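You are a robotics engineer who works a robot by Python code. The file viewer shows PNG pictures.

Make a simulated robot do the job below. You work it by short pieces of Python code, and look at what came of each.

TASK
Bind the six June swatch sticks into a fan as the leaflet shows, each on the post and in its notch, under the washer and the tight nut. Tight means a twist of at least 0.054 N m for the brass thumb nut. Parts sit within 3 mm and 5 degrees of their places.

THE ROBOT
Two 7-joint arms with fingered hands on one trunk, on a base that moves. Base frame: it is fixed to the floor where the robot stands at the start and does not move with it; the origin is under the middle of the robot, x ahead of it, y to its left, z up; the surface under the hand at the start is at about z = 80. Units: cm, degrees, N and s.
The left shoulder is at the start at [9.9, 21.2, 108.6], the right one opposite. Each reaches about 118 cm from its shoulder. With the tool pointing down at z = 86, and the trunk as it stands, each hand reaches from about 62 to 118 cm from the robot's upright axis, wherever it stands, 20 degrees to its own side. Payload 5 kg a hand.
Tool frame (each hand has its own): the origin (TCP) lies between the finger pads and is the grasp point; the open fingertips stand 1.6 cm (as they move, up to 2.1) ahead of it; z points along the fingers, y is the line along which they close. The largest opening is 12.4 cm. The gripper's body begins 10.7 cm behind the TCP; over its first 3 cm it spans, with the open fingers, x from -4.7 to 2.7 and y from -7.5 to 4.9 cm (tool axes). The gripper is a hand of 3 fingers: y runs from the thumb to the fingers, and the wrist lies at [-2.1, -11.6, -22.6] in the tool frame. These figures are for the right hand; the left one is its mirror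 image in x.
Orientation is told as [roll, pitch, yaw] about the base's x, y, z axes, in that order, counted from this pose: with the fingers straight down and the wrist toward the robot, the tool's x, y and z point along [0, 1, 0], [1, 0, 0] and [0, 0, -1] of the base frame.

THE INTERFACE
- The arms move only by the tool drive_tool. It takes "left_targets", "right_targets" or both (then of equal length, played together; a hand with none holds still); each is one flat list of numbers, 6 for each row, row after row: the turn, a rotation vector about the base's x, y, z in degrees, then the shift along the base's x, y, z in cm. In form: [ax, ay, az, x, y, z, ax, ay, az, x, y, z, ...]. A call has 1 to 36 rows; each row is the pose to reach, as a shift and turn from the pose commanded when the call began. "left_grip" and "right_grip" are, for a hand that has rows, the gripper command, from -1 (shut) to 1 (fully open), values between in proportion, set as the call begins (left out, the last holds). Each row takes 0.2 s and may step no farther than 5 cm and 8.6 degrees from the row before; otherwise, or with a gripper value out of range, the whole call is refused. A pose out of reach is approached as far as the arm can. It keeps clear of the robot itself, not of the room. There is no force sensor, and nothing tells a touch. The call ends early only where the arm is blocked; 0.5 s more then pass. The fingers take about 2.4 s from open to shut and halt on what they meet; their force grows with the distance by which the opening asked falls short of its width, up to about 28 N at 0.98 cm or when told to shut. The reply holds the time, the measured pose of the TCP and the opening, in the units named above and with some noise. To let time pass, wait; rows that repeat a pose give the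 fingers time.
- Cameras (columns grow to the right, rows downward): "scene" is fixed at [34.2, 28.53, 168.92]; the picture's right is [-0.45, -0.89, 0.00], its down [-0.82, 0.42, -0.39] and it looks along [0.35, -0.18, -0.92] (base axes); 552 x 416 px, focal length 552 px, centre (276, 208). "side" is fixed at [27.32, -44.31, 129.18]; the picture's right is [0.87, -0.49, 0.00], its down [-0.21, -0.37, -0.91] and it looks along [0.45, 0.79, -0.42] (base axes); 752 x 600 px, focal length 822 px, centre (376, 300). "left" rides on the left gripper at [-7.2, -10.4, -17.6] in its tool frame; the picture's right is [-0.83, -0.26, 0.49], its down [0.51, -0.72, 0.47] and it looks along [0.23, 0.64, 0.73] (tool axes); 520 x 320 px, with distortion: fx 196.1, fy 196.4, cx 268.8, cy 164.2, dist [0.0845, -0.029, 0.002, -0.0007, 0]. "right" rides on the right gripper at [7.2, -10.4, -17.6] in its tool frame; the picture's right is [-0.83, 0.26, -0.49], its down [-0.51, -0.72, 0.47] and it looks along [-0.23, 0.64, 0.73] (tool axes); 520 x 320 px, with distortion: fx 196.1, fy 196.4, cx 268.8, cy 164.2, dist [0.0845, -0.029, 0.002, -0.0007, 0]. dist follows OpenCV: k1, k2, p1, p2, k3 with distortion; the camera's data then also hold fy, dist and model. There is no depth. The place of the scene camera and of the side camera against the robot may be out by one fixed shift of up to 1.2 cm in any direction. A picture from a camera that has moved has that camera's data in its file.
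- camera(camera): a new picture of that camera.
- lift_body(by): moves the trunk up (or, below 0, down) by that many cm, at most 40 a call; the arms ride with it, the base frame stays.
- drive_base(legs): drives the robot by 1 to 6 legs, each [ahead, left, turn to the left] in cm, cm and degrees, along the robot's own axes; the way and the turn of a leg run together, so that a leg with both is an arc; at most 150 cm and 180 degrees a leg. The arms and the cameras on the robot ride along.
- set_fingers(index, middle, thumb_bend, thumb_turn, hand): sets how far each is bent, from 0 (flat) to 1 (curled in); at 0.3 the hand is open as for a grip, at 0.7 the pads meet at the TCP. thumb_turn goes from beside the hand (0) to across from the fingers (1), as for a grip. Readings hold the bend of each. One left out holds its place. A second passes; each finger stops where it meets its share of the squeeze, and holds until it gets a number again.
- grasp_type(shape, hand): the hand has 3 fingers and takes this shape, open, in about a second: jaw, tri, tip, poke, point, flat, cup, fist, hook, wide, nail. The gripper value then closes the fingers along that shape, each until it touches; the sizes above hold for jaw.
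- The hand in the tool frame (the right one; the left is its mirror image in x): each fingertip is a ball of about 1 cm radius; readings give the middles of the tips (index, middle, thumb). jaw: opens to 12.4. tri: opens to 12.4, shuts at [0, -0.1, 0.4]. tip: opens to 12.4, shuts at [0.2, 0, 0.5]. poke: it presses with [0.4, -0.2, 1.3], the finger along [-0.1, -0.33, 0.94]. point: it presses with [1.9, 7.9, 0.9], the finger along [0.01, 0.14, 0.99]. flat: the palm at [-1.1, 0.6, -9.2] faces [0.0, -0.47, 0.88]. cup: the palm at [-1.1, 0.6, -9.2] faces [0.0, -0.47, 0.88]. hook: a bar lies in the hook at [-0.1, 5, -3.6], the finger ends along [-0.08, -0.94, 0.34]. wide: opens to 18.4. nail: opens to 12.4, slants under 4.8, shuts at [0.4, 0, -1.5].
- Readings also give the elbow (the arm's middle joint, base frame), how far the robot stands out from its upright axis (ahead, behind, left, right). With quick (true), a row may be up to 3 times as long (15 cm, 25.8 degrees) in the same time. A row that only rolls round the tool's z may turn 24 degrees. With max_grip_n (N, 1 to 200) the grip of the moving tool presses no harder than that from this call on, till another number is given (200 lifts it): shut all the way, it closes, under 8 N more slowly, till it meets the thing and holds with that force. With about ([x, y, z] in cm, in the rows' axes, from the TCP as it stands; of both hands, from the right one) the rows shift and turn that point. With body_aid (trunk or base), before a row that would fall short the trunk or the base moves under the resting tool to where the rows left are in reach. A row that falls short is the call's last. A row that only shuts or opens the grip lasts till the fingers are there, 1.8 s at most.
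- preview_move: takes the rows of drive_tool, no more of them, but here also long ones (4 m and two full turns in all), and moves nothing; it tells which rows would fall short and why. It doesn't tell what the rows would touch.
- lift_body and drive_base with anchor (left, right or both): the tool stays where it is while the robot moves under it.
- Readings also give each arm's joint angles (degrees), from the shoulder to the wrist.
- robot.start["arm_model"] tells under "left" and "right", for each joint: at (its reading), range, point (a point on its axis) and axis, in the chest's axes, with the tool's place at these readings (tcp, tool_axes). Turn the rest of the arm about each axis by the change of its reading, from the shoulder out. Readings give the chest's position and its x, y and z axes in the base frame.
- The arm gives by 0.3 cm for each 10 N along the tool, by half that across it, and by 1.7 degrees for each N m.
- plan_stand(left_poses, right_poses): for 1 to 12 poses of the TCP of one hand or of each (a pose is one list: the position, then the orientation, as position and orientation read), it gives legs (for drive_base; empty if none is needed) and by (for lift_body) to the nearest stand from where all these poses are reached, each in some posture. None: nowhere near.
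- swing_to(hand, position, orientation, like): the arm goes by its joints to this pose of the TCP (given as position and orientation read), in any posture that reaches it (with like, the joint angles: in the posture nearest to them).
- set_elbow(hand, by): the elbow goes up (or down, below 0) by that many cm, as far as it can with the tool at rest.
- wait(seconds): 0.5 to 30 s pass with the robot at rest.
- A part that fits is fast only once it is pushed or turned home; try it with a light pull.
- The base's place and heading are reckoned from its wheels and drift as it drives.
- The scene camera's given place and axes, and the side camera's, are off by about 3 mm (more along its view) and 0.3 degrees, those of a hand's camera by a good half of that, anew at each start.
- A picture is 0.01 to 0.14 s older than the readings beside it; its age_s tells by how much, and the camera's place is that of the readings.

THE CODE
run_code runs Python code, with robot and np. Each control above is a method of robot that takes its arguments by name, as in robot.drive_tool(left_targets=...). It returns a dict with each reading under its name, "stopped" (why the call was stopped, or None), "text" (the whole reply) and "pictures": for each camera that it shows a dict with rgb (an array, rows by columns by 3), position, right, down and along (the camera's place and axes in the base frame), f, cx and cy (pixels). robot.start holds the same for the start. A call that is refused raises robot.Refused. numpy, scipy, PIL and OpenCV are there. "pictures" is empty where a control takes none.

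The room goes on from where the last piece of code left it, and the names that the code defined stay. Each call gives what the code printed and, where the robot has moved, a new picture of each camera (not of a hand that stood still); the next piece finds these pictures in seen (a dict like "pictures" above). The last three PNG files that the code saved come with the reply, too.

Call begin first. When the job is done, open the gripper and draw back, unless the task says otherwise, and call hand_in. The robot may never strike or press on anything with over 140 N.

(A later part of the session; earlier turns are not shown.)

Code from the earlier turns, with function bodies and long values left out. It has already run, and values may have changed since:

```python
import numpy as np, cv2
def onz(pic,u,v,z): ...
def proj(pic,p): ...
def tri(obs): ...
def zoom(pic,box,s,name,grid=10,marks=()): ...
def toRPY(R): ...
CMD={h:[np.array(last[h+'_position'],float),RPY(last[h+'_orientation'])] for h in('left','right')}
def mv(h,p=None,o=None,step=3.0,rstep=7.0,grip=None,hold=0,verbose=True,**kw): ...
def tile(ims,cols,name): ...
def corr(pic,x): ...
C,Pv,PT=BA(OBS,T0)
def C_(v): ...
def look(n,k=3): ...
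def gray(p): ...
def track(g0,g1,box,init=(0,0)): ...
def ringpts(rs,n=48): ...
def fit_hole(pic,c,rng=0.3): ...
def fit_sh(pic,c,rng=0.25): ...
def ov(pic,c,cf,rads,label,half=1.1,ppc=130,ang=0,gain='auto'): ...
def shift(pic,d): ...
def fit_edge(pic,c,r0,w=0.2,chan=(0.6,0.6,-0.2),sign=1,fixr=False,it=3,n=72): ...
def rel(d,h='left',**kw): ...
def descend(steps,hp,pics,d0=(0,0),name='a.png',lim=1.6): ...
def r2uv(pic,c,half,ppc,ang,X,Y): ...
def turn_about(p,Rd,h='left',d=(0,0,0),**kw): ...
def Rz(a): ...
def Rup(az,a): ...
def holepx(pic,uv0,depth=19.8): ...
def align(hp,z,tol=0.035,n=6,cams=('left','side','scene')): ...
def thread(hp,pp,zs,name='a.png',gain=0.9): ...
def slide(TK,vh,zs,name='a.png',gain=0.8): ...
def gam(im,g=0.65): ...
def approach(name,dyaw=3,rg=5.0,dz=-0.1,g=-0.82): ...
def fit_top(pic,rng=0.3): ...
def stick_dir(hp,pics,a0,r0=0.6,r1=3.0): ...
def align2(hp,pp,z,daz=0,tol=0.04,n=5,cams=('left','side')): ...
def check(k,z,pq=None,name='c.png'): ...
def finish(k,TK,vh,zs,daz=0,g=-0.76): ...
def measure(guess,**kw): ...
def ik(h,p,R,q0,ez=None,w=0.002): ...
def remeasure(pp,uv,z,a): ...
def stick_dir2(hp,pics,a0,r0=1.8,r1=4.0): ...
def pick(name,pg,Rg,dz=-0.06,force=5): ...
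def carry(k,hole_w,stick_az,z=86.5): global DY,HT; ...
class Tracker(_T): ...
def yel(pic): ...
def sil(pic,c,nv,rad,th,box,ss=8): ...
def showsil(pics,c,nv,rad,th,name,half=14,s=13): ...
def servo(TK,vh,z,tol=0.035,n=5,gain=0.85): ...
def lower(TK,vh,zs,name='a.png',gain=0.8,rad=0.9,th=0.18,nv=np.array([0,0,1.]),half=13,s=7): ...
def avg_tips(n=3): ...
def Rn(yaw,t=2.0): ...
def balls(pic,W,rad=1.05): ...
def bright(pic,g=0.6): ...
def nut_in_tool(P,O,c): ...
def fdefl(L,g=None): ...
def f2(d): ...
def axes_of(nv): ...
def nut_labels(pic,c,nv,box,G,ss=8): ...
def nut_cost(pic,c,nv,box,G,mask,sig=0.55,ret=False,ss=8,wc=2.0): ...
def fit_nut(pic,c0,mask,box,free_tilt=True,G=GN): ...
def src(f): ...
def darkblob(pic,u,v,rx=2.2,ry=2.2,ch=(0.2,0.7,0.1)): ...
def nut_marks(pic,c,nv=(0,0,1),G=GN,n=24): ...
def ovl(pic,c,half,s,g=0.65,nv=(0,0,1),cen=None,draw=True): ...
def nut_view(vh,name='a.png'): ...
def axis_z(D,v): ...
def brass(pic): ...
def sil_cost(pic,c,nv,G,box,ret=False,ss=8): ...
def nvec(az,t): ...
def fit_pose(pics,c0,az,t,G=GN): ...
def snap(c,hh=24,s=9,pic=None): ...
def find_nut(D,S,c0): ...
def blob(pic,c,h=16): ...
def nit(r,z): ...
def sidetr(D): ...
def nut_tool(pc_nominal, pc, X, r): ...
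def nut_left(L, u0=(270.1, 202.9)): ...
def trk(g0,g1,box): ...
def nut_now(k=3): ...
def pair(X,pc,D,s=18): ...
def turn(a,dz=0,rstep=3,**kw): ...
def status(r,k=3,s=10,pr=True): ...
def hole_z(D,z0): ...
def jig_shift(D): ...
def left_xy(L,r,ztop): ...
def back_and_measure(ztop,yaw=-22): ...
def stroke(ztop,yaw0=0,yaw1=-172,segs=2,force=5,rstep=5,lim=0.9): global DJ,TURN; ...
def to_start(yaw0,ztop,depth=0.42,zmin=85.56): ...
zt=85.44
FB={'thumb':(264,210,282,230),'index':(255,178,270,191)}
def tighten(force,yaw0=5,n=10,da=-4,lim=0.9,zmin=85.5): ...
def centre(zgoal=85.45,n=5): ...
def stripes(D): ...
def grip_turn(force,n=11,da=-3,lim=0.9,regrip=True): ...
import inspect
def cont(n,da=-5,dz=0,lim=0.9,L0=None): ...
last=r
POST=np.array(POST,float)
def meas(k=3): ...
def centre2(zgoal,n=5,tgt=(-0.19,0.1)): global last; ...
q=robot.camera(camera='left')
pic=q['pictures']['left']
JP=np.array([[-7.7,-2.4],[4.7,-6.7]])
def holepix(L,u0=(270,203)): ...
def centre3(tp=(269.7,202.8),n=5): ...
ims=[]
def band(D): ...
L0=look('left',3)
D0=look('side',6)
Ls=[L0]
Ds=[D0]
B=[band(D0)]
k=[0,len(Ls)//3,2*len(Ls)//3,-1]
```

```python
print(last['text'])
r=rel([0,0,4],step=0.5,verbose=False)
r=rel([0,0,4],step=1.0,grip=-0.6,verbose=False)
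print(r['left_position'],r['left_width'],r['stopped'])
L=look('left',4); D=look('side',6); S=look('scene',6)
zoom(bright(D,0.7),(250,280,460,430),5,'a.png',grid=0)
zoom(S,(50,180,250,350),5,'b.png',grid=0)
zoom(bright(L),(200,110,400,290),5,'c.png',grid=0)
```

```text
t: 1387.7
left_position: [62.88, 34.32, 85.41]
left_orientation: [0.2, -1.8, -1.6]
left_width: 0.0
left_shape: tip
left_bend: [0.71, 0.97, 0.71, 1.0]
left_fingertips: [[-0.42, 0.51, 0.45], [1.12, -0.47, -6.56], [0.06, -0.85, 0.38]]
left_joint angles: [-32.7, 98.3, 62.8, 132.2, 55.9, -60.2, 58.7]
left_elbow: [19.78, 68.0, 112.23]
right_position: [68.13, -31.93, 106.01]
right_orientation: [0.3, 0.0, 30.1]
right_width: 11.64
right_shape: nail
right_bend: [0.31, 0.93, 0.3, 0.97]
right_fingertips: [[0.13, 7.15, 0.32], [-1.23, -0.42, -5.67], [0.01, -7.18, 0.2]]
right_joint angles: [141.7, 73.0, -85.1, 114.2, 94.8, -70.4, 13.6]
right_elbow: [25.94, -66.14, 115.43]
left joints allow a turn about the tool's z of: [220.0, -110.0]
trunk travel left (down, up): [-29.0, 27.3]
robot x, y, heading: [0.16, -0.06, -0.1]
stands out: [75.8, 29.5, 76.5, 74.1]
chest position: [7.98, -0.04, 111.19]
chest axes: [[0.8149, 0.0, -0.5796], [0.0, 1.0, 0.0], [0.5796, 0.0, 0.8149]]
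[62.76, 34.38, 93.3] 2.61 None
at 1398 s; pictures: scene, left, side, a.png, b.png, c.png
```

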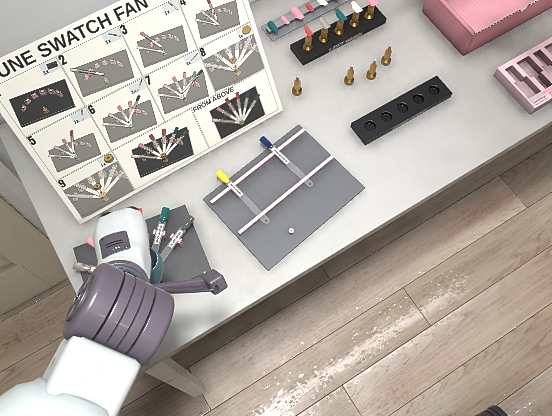

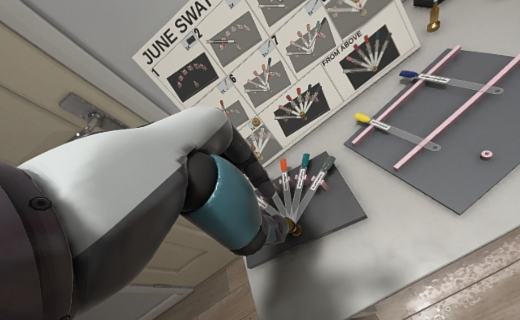

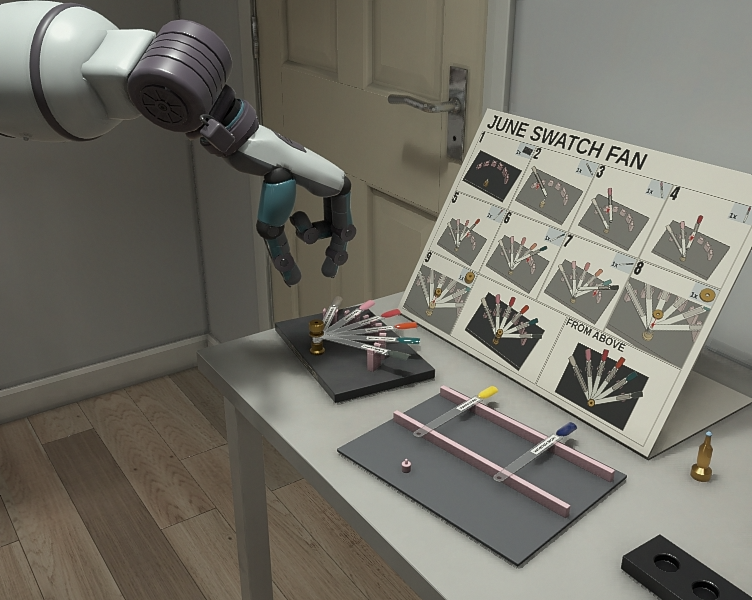

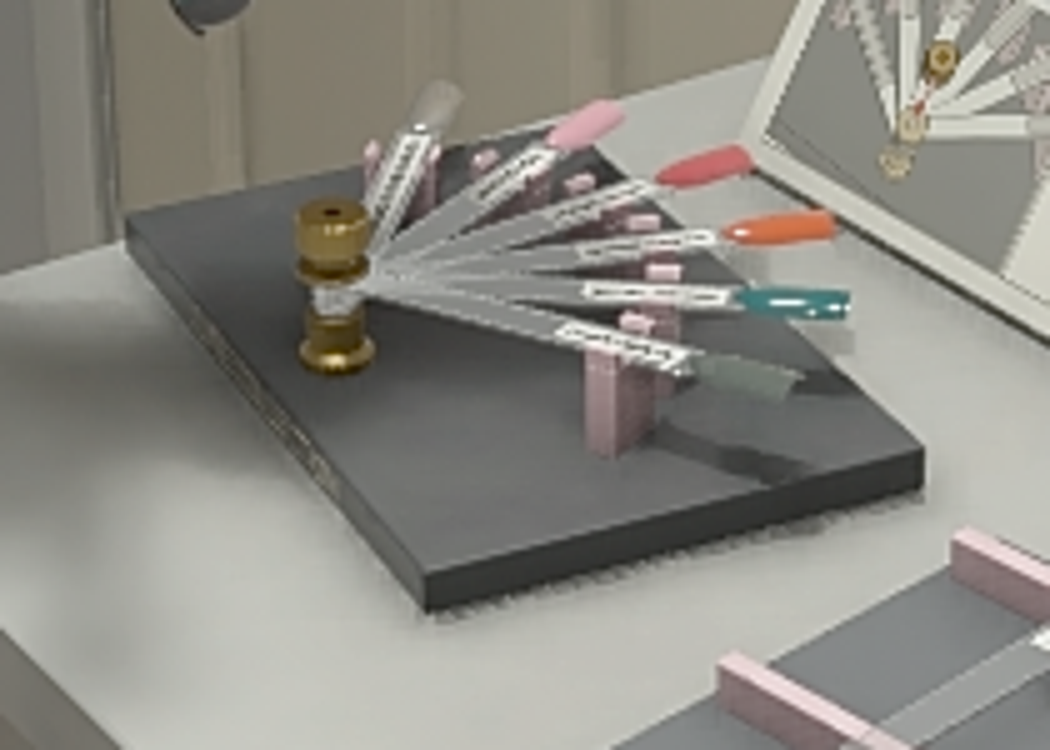

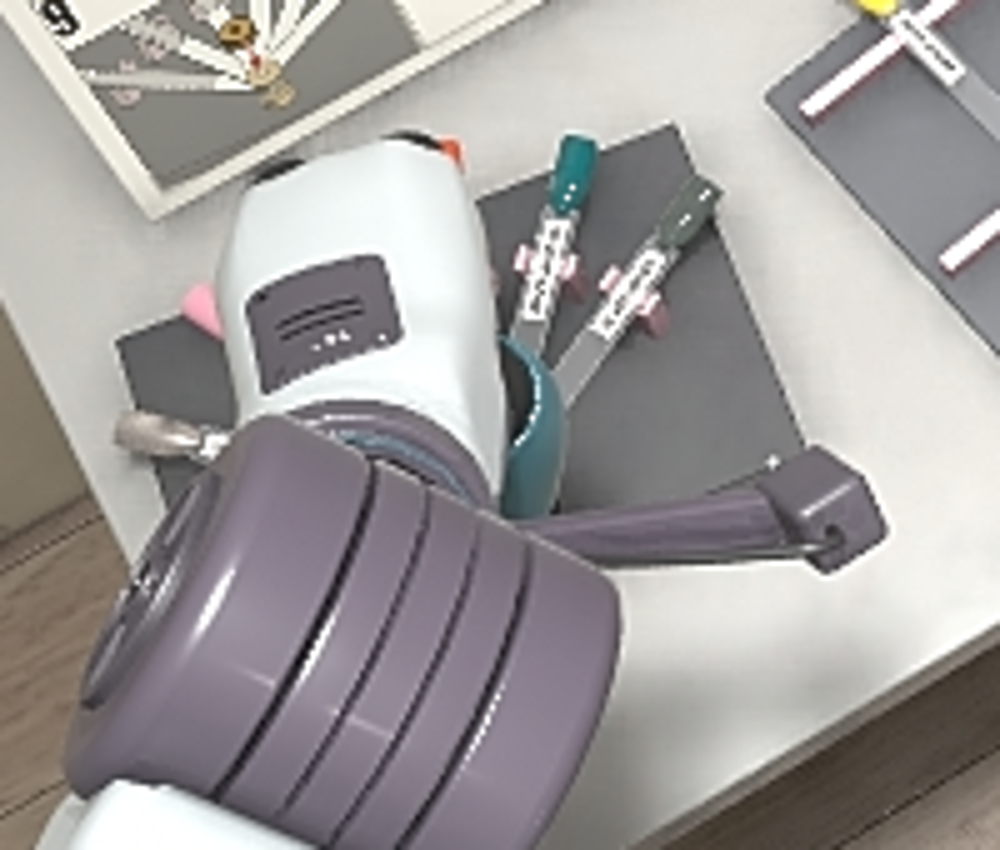

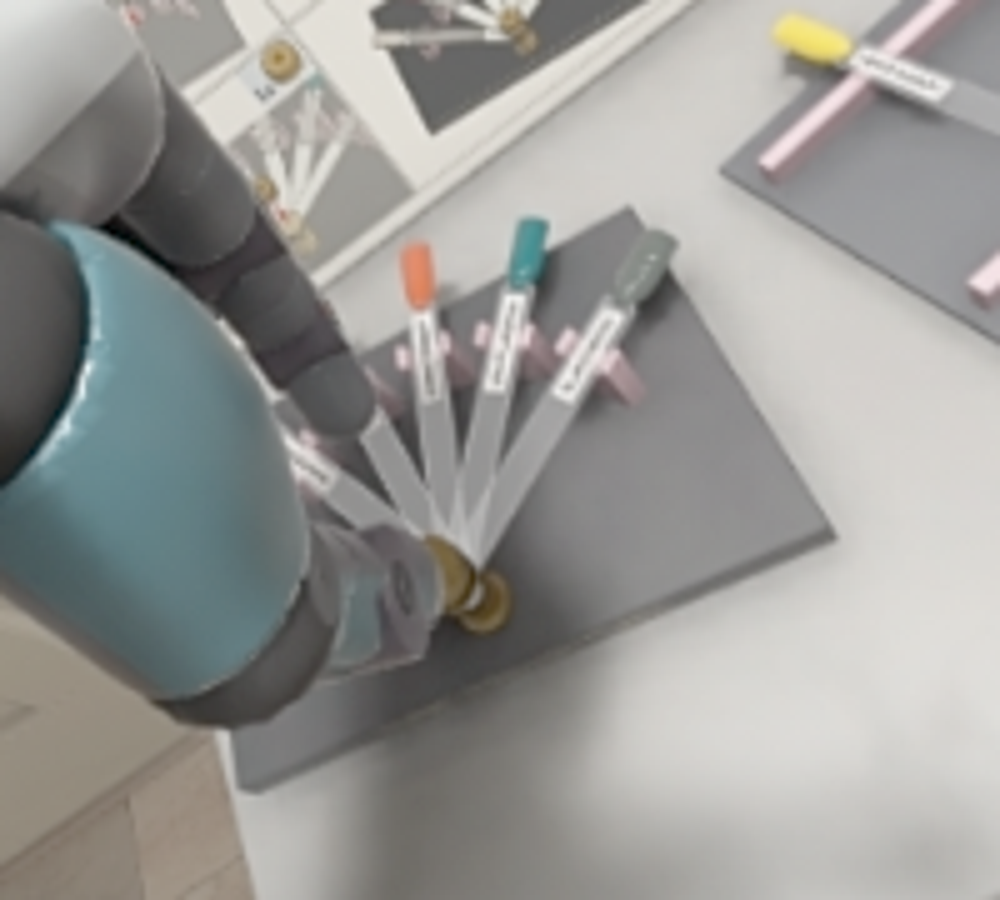

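```python
r=mv('left',[57,22,104],Rn(0,1.8),step=2.5,verbose=False); print(r['left_position'],r['stopped'])
r=mv('left',[52,10,106],Rn(0,1.8),step=2.5,verbose=False); print(r['left_position'],r['stopped'])
D=look('side',8); S=look('scene',8); L=look('left',4)
zoom(bright(D,0.7),(250,280,460,430),5,'a.png',grid=20)
zoom(S,(50,180,250,350),5,'b.png',grid=20)
S0=robot.start['pictures']['scene']; D0s=robot.start['pictures']['side']
zoom(bright(D0s,0.7),(250,280,460,430),5,'c.png',grid=20)
```

```text
[57.1, 21.89, 104.36] None
[51.99, 9.77, 106.26] None
at 1409 s; pictures: scene, left, side, a.png, b.png, c.png
```

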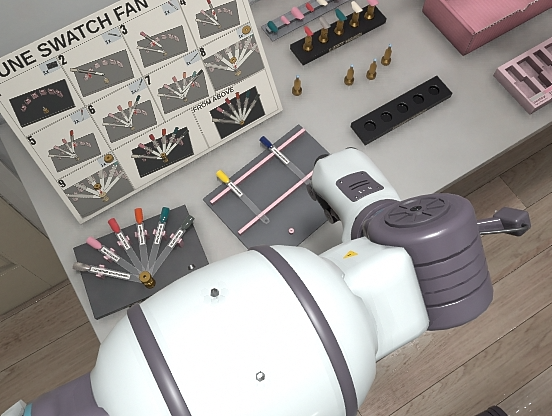

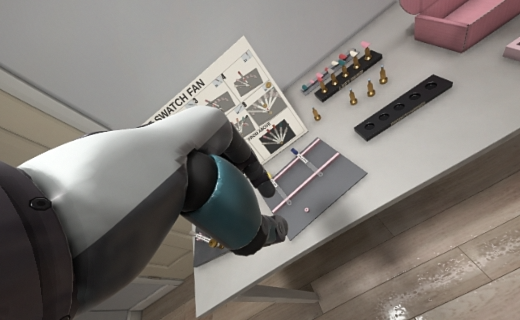

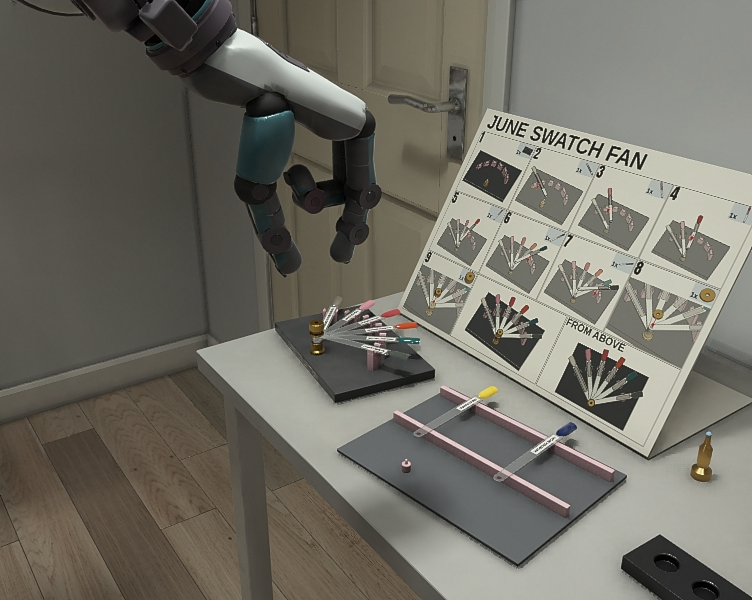

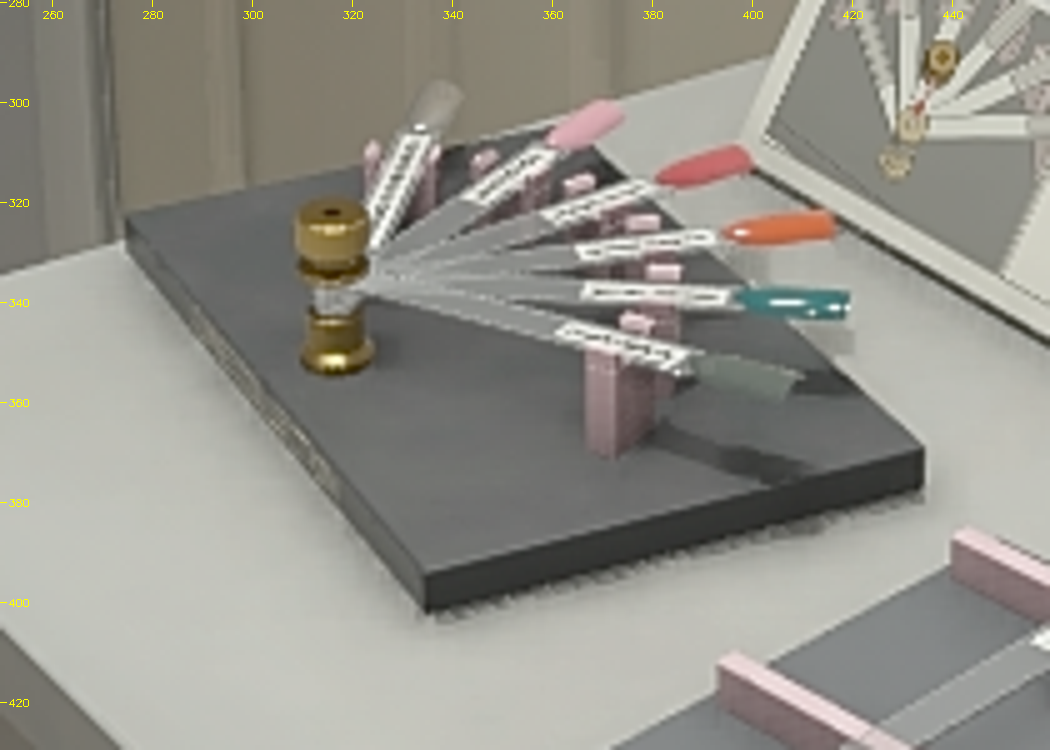

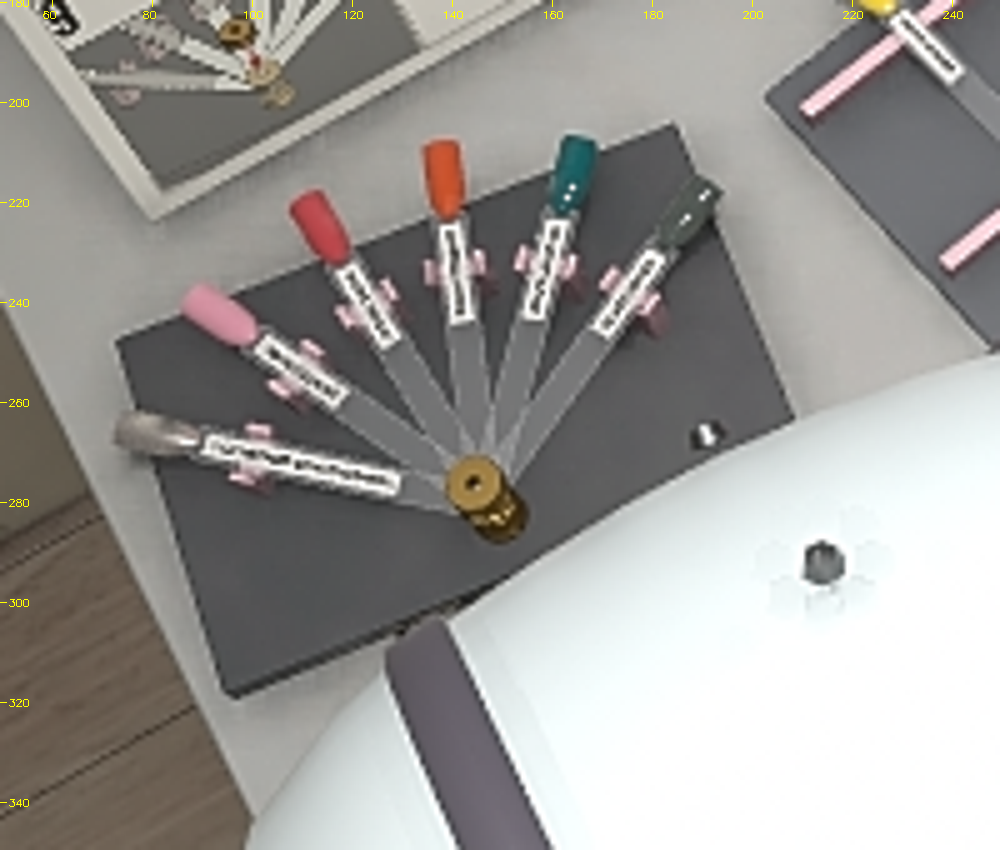

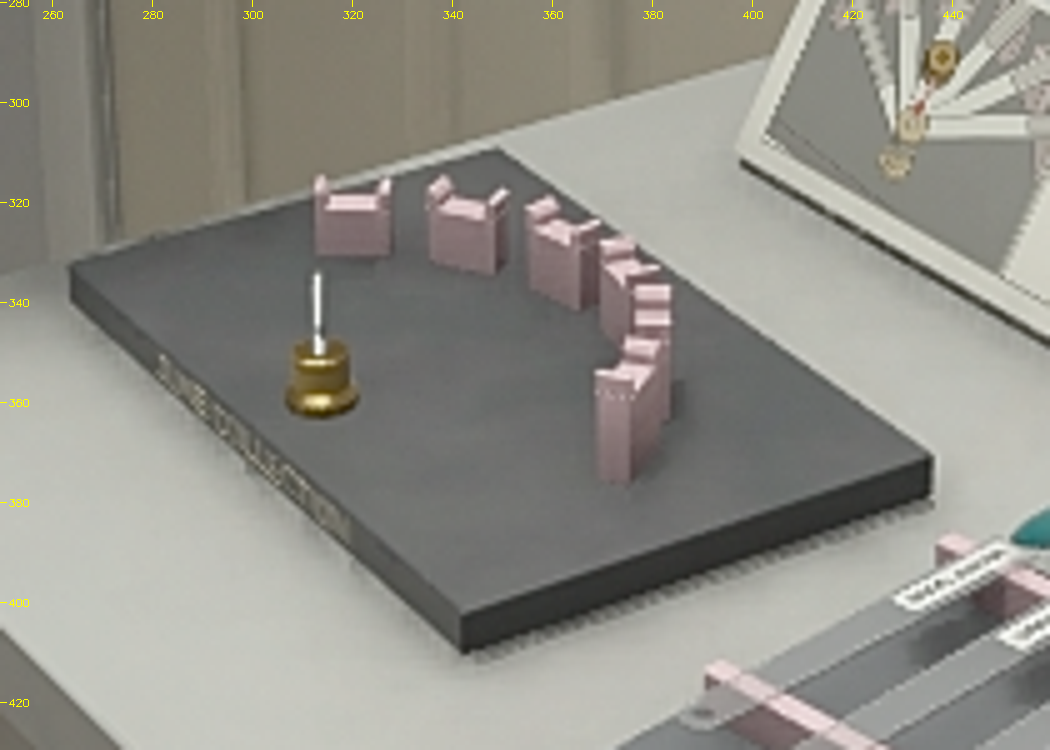

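```python
Dc=corr(D0s,C['side'])
def px(x,y): return 250+x/5-0.5,280+y/5-0.5
now=[onz(D,*px(*p),81.4) for p in [(427,574),(924,447),(124,217)]]
st=[onz(Dc,*px(*p),81.4) for p in [(463,617),(933,456),(69,266)]]
for a,b in zip(st,now): print(a.round(2),b.round(2),(b-a).round(2))
def ang(q): v=q[2]-q[0]; return np.degrees(np.arctan2(v[1],v[0]))
print('turn',ang(now)-ang(st),'centre',((st[1]+st[2])/2).round(2),((now[1]+now[2])/2).round(2))
b=darkblob(D,316,322,ry=1.8); s=darkblob(S,144,275.7,ry=1.8)
print(b,s,onz(D,b[0],b[1],zt),onz(S,s[0],s[1],zt))
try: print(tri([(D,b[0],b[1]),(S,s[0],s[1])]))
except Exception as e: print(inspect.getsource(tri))
```

```text
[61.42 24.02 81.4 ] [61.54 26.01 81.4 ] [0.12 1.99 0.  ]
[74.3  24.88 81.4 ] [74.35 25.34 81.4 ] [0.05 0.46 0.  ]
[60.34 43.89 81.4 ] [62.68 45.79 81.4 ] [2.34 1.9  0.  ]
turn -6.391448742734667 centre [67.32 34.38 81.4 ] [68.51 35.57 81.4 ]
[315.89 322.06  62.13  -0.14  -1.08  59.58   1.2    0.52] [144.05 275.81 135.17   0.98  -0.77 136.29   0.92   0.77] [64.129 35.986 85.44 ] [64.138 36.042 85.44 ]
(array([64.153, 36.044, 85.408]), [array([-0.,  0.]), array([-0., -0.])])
at 1409 s; pictures: none, as the robot has not moved
```

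```python
POST[:2]=[64.14,36.02]; zt=85.42; DJ=D
r=mv('left',[60,28,100],Rn(0,1.8),step=2.5,verbose=False)
R=Rn(0,1.8); r=mv('left',np.r_[POST[:2],92]-R@np.array([-0.19,0.1,0]),R,step=2,verbose=False)
r=turn(-122,rstep=7)
print(r['left_position'],r['left_orientation'],r['left_elbow'],CMD['left'][0],r['stopped'])
r=robot.set_elbow(hand='left',by=-6); last=r
print(r['left_position'],r['left_orientation'],r['left_elbow'],r['left_joint angles'],r['stopped'])
r=rel([0,0,87.3-CMD['left'][0][2]],step=0.8,hold=2,verbose=False)
L=look('left',3); u=proj(L,np.r_[POST[:2],zt]); a=holepix(L,u); w=onz(L,a[0],a[1],zt)
print(r['left_position'],r['left_width'],u,a,w,nut_in_tool(np.array(r['left_position']),r['left_orientation'],w))
zoom(bright(L),(242,174,312,244),10,'a.png',grid=0)
```

```text
[64.39, 35.84, 92.13] [-0.2, -2.0, -121.9] [32.24, 62.85, 116.11] [64.387 36.022 91.997] None
[64.43, 35.87, 92.23] [0.0, -1.9, -121.8] [32.54, 63.3, 110.53] [-53.5, 114.2, 94.1, 94.7, 129.8, -95.7, -89.1] None
[64.44, 35.87, 87.53] 2.61 [279.608 209.551] [280.26 209.16] [64.061 36.065 85.42 ] [-0.421 -0.039  2.111]
at 1425 s; pictures: scene, left, side, a.png
```

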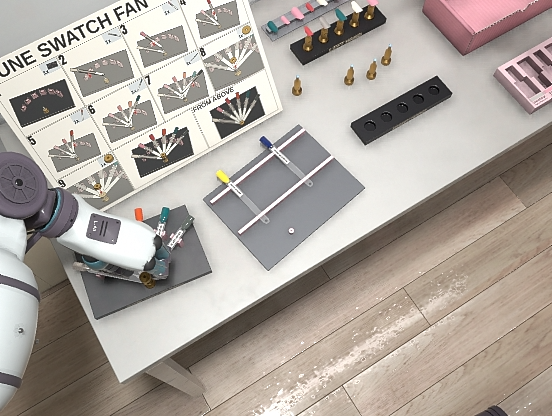

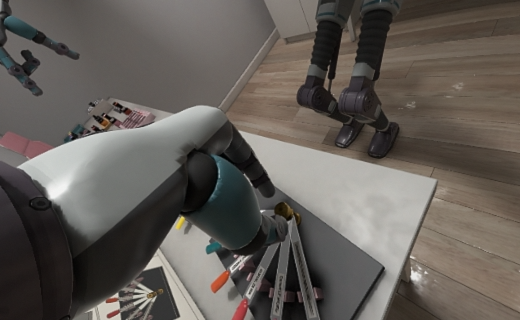

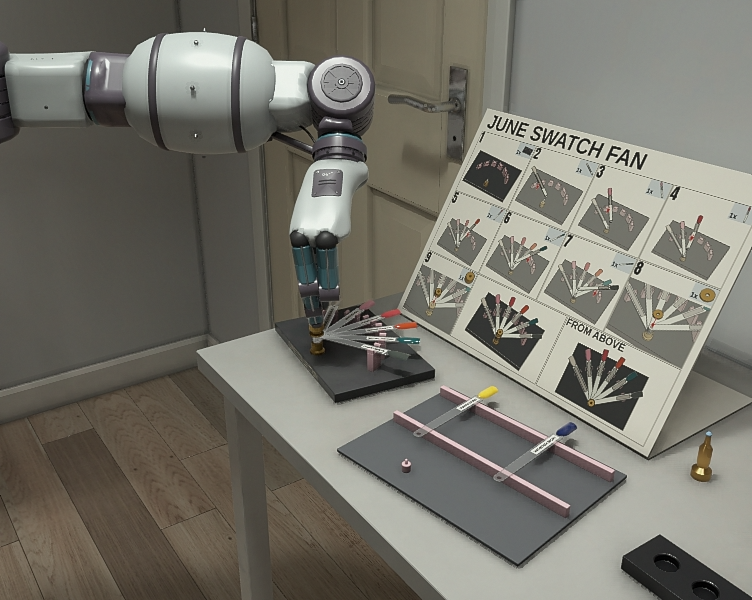

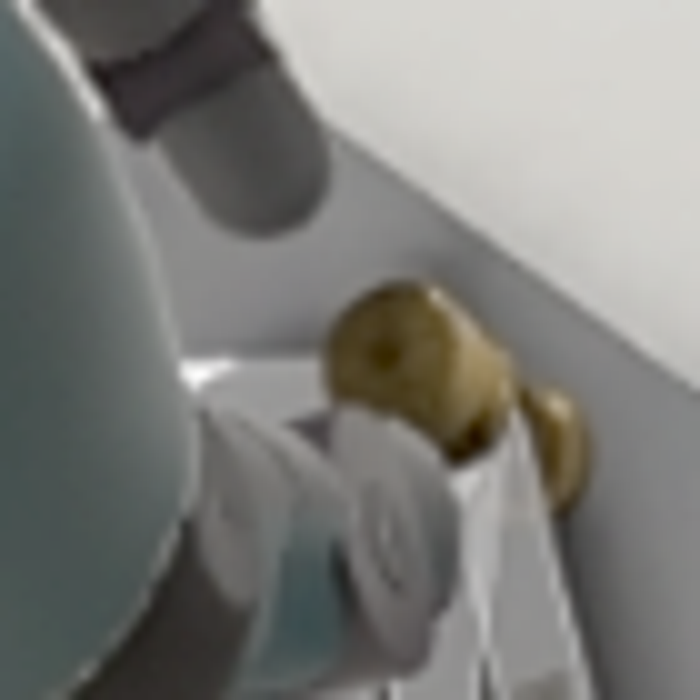

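```python
d=CMD['left'][1]@np.array([-0.15,-0.1,0]); r=rel([d[0],d[1],-1.0],step=0.3,hold=1,verbose=False)
L=look('left',3); print(holepix(L,(275,206)),r['left_position'])
r=rel([0,0,-1.0],step=0.25,hold=2,verbose=False); print(r['left_position'],CMD['left'][0])
L=centre3((270.2,203.2))
D=look('side',4); print(jig_shift(D))
tile([zoom(bright(L),(252,184,292,224),10,None,grid=0),zoom(bright(D,0.6),(296,306,336,346),10,None,grid=0)],2,'a.png')
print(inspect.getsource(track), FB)
```

```text
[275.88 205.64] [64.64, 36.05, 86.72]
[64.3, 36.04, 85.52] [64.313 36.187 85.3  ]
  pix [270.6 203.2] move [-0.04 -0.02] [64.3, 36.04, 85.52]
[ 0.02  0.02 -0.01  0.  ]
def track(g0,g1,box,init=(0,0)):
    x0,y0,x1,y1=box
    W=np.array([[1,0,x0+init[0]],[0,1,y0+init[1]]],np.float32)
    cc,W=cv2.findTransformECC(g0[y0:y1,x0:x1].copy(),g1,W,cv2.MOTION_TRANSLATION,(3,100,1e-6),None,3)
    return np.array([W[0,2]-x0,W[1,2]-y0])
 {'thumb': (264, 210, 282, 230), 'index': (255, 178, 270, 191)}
at 1431 s; pictures: scene, left, side, a.png
```

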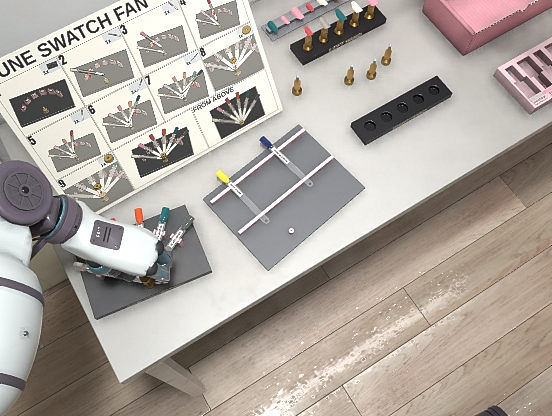

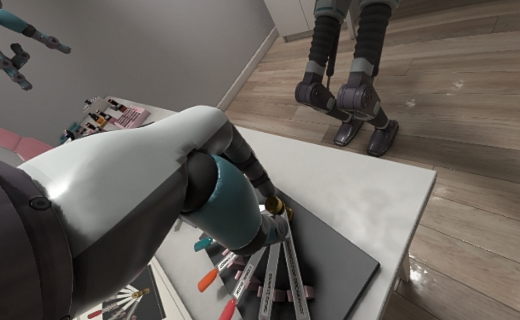

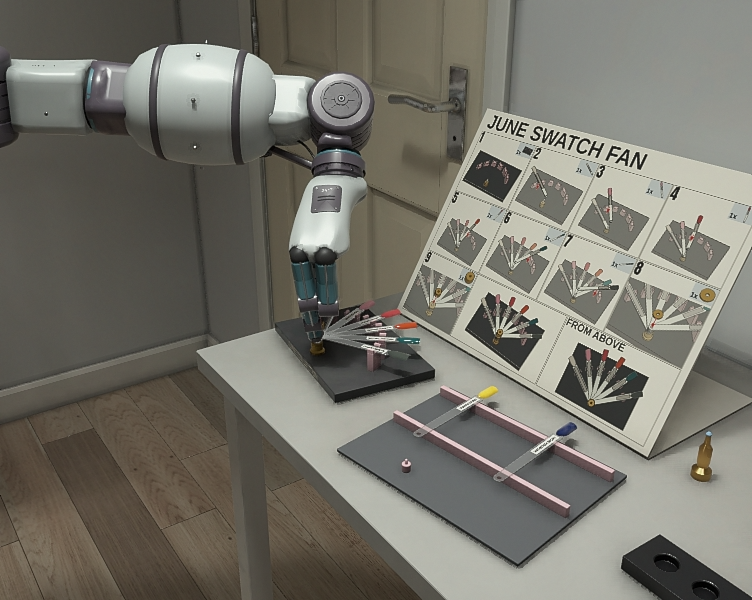

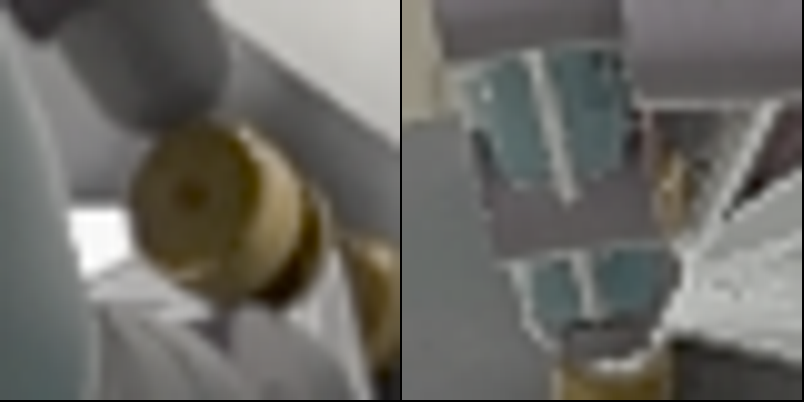

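```python
PL=(310,184,340,216); TP=(302,326,322,340)
def steps(n,dz,tag,hold=2):
    D0=look('side',4); out=[]
    for i in range(n):
        r=rel([0,0,dz],step=0.2,hold=hold,verbose=False); D=look('side',4)
        a=trk(gray(D0),gray(D),PL); b=trk(gray(D0),gray(D),TP)
        print(tag,'cmd',round(dz*(i+1),2),'z',r['left_position'][2],'plate',(a/8.3).round(3),'tip',(b/7.9).round(3),'w',r['left_width'],'jig',jig_shift(D),r['stopped'])
        if r['left_width']<1.05 or r['stopped']: break
    return D0,D
r=rel([0,0,0.6],step=0.2,hold=1,verbose=False); r=rel([0,0,-0.2],step=0.2,hold=2,verbose=False)
steps(4,-0.1,'free')
L=look('left',3); print(holepix(L))
r=rel([0,0,0],grip=-1,hold=7,max_grip_n=14,verbose=False); r=robot.wait(seconds=1.0); print(r['left_width'],r['left_position'])
Da,Db=steps(5,-0.1,'grip')
r=rel([0,0,0],grip=-0.6,hold=4,verbose=False); Dr=look('side',4)
print('released',r['left_position'],(trk(gray(Da),gray(Dr),PL)/8.3).round(3))
r=rel([0,0,0.5],step=0.2,hold=1,verbose=False)
tile([zoom(bright(d,0.6),(296,306,336,356),10,None,grid=0) for d in (Da,Db,Dr)],3,'a.png')
```

```text
free cmd -0.1 z 85.89 plate [0.011 0.096] tip [-0.029  0.064] w 2.61 jig [ 0.04  0.02 -0.02  0.01] None
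free cmd -0.2 z 85.85 plate [0.012 0.2  ] tip [-0.023  0.157] w 2.61 jig [ 0.02  0.02 -0.01  0.  ] None
free cmd -0.3 z 85.67 plate [0.019 0.295] tip [-0.037  0.251] w 2.61 jig [ 0.05  0.02 -0.01  0.01] None
free cmd -0.4 z 85.57 plate [0.022 0.401] tip [nan nan] w 2.61 jig [ 0.02  0.02 -0.01  0.  ] None
[270.84 203.14]
1.33 [64.33, 35.99, 85.54]
grip cmd -0.1 z 85.5 plate [0.02  0.054] tip [ 0.018 -0.016] w 1.34 jig [ 0.04 -0.   -0.01 -0.02] None
grip cmd -0.2 z 85.48 plate [0.03  0.075] tip [0.04  0.005] w 1.34 jig [ 0.04  0.01 -0.02 -0.02] None
grip cmd -0.3 z 85.41 plate [0.054 0.094] tip [0.076 0.037] w 1.4 jig [ 0.06  0.   -0.02 -0.01] None
grip cmd -0.4 z 85.38 plate [0.06  0.138] tip [0.08  0.067] w 1.41 jig [ 0.07  0.   -0.01 -0.02] None
grip cmd -0.5 z 85.36 plate [0.038 0.143] tip [0.065 0.077] w 1.43 jig [ 0.05 -0.   -0.01 -0.02] None
released [64.51, 36.04, 85.2] [0.044 0.447]
at 1460 s; pictures: scene, side, a.png
```

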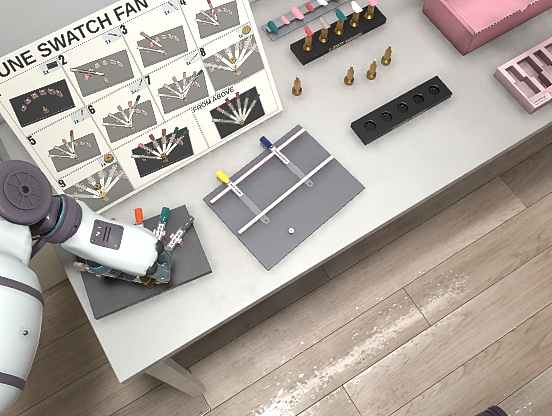

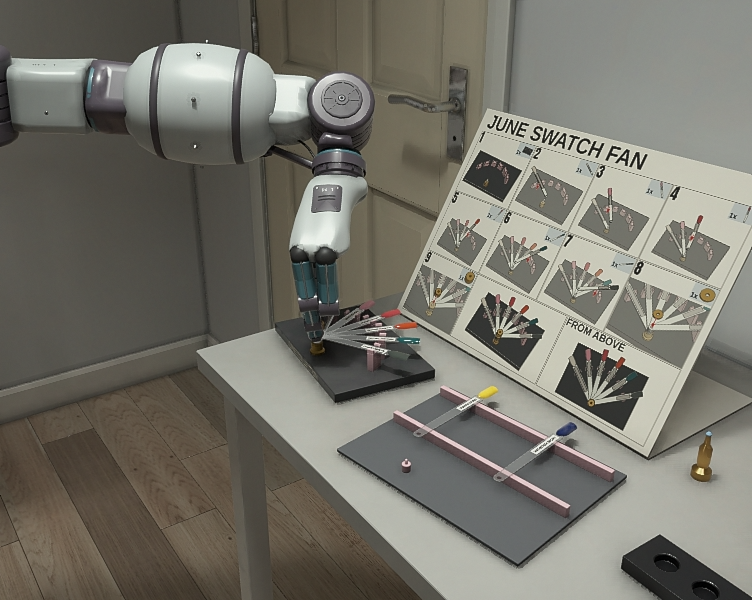

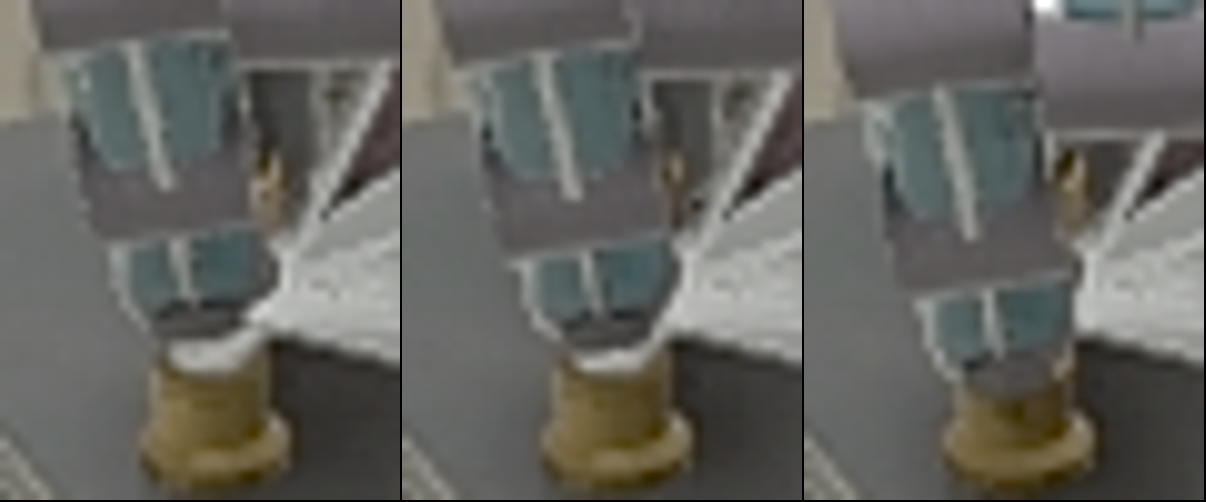

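```python
L=centre3((270.0,203.0))
r=rel([0,0,0],grip=-1,hold=7,max_grip_n=10,verbose=False); r=robot.wait(seconds=0.5); print(r['left_width'],r['left_position'])
SP=(90,220,118,248); SJ=(170,198,196,222)
Sa=look('scene',4); Da=look('side',3); dv=np.array([-1.15,-1.75,0]); dv/=np.linalg.norm(dv)
def sxy(S,box,z,init=(0,0)):
    c=np.array([(box[0]+box[2])/2,(box[1]+box[3])/2])
    try: t=track(gray(Sa),gray(S),box,init)
    except Exception: return np.array([np.nan]*2),np.array(init)
    return (onz(Sa,*(c+t),z)-onz(Sa,*c,z))[:2],t
tot=0; t1=(0,0); t2=(0,0)
for s in (0.1,0.1,0.1,0.2,0.3,0.4,0.4,0.4):
    r=rel(dv*s,step=0.15,hold=2,verbose=False); tot+=s; S=look('scene',4)
    h,t1=sxy(S,SP,99.0,tuple(t1)); j,t2=sxy(S,SJ,82.0,tuple(t2))
    print('cmd',round(tot,2),'hand',round(h@dv[:2],3),h.round(2),'jig corner',j.round(2),'P',r['left_position'],'w',r['left_width'],r['left_fingertips'][0],r['left_fingertips'][2],r['stopped'])
    if r['left_width']<1.05 or r['stopped']: break
r=rel([0,0,0],grip=-0.6,hold=4,verbose=False); S=look('scene',4); h,t1=sxy(S,SP,99.0,tuple(t1)); print('released hand',round(h@dv[:2],3),h.round(2),r['left_position'])
L=look('left',3); print(holepix(L))
zoom(S,(50,180,250,350),4,'a.png',grid=20)
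```

```text
pix [270.9 202.8] move [-0.1  -0.05] [64.5, 36.02, 85.57]
  pix [269.9 202.2] move [-0.02  0.1 ] [64.35, 36.17, 85.77]
  pix [269.6 203.6] move [ 0.07 -0.04] [64.26, 36.12, 85.54]
  pix [270.  203.2] move [ 0.   -0.03] [64.37, 36.04, 85.56]
1.3 [64.38, 36.05, 85.54]
cmd 0.1 hand 0.059 [-0.03 -0.05] jig corner [0. 0.] P [64.37, 36.01, 85.52] w 1.39 [-0.33, 1.75, 0.47] [-0.03, -1.49, 0.29] None
cmd 0.2 hand 0.142 [-0.09 -0.11] jig corner [-0. -0.] P [64.25, 35.92, 85.64] w 1.4 [-0.33, 1.75, 0.47] [0.06, -1.61, 0.38] None
cmd 0.3 hand 0.142 [-0.09 -0.11] jig corner [-0.01 -0.  ] P [64.24, 35.92, 85.64] w 1.4 [-0.33, 1.75, 0.47] [0.06, -1.61, 0.38] None
cmd 0.5 hand 0.408 [-0.21 -0.35] jig corner [-0.02 -0.03] P [64.18, 35.88, 85.57] w 1.39 [-0.3, 1.62, 0.44] [0.06, -1.61, 0.38] None
cmd 0.8 hand 0.674 [-0.35 -0.58] jig corner [-0.02 -0.1 ] P [64.03, 35.44, 85.57] w 1.4 [-0.3, 1.62, 0.44] [-0.05, -1.6, 0.4] None
cmd 1.2 hand 1.14 [-0.63 -0.95] jig corner [-0.05 -0.24] P [63.66, 35.15, 85.52] w 1.4 [-0.3, 1.62, 0.44] [-0.05, -1.6, 0.4] None
cmd 1.6 hand 1.487 [-0.84 -1.23] jig corner [-0.08 -0.31] P [63.57, 34.83, 85.5] w 1.39 [-0.29, 1.59, 0.46] [-0.05, -1.6, 0.4] None
cmd 2.0 hand 1.892 [-1.09 -1.55] jig corner [-0.12 -0.45] P [63.3, 34.59, 85.47] w 1.38 [-0.29, 1.59, 0.46] [0.04, -1.61, 0.47] None
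released hand 2.094 [-1.19 -1.72] [63.25, 34.36, 85.6]
[271.55 205.94]
at 1489 s; pictures: scene, left, side, a.png
```

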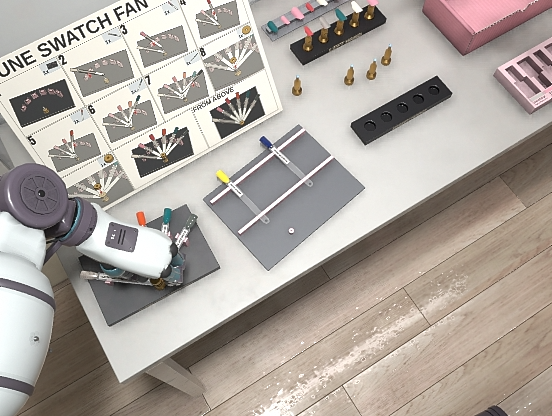

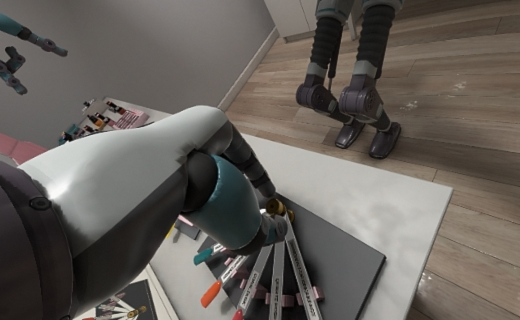

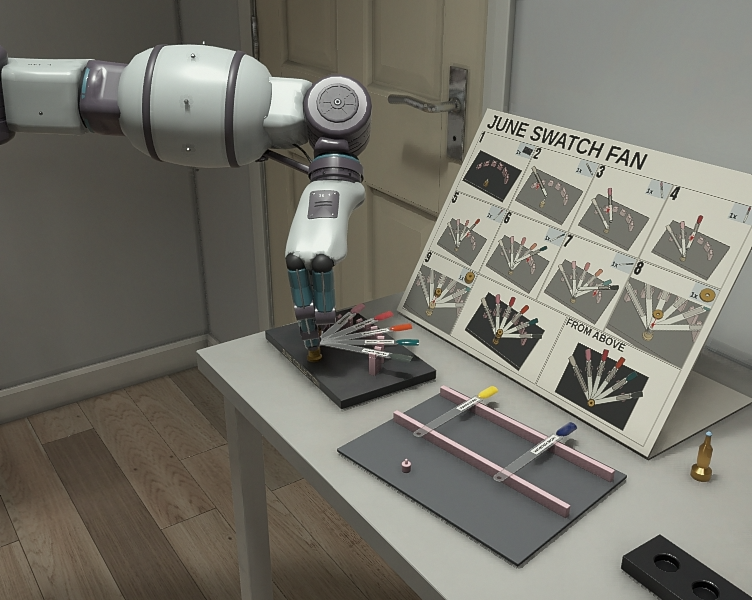

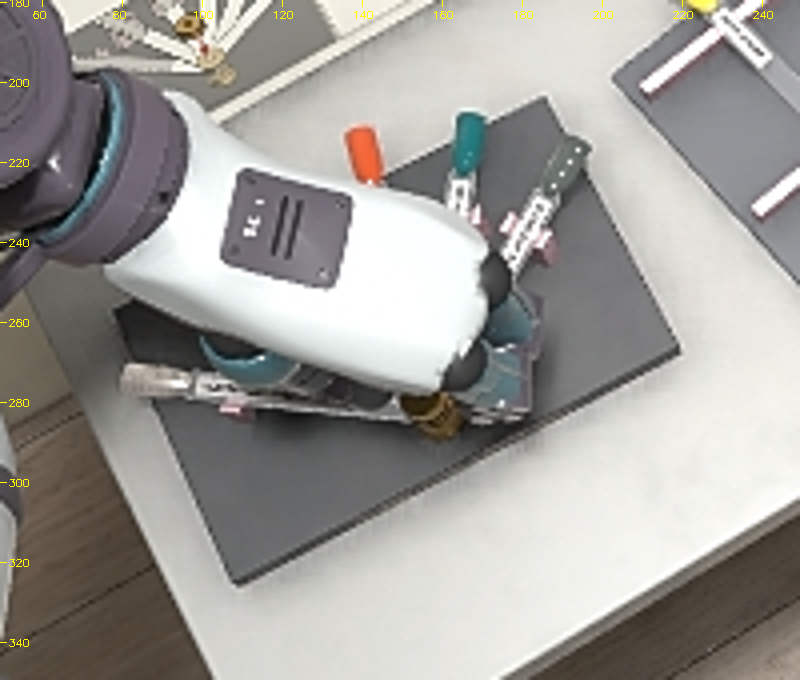

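```python
d=CMD['left'][1]@np.array([0,-0.2,0]); r=rel([d[0],d[1],0],step=0.2,hold=1,verbose=False)
r=rel([0,0,2.6],step=0.5,verbose=False)
r=turn(12-toRPY(CMD['left'][1])[2],rstep=7.5); print(r['left_position'],r['left_elbow'],CMD['left'][0])
L=look('left',4); D=look('side',8); S=look('scene',4); DJ=D
b=darkblob(D,313,329,ry=1.8); b=darkblob(D,b[0],b[1],ry=1.8); w=onz(D,b[0],b[1],zt)
u=proj(L,w); a=holepix(L,u); w2=onz(L,a[0],a[1],zt); print(b,w,u,a,w2)
print(tri([(D,b[0],b[1]),(L,a[0],a[1])]))
tile([zoom(bright(L),(int(u[0])-20,int(u[1])-20,int(u[0])+20,int(u[1])+20),12,None,grid=0),zoom(bright(D,0.6),(294,314,334,354),12,None,grid=0)],2,'a.png')
```

```text
[62.79, 34.65, 88.13] [21.45, 67.57, 111.28] [62.895 34.853 87.9  ]
[313.67 328.75  62.55   3.87   8.55  51.47   1.6    1.12] [63.143 34.548 85.42 ] [281.85  211.831] [280.23 212.07] [63.173 34.76  85.42 ]
(array([63.262, 34.834, 85.258]), [array([-0.1,  0. ]), array([-0. , -0.1])])
at 1504 s; pictures: scene, left, side, a.png
```

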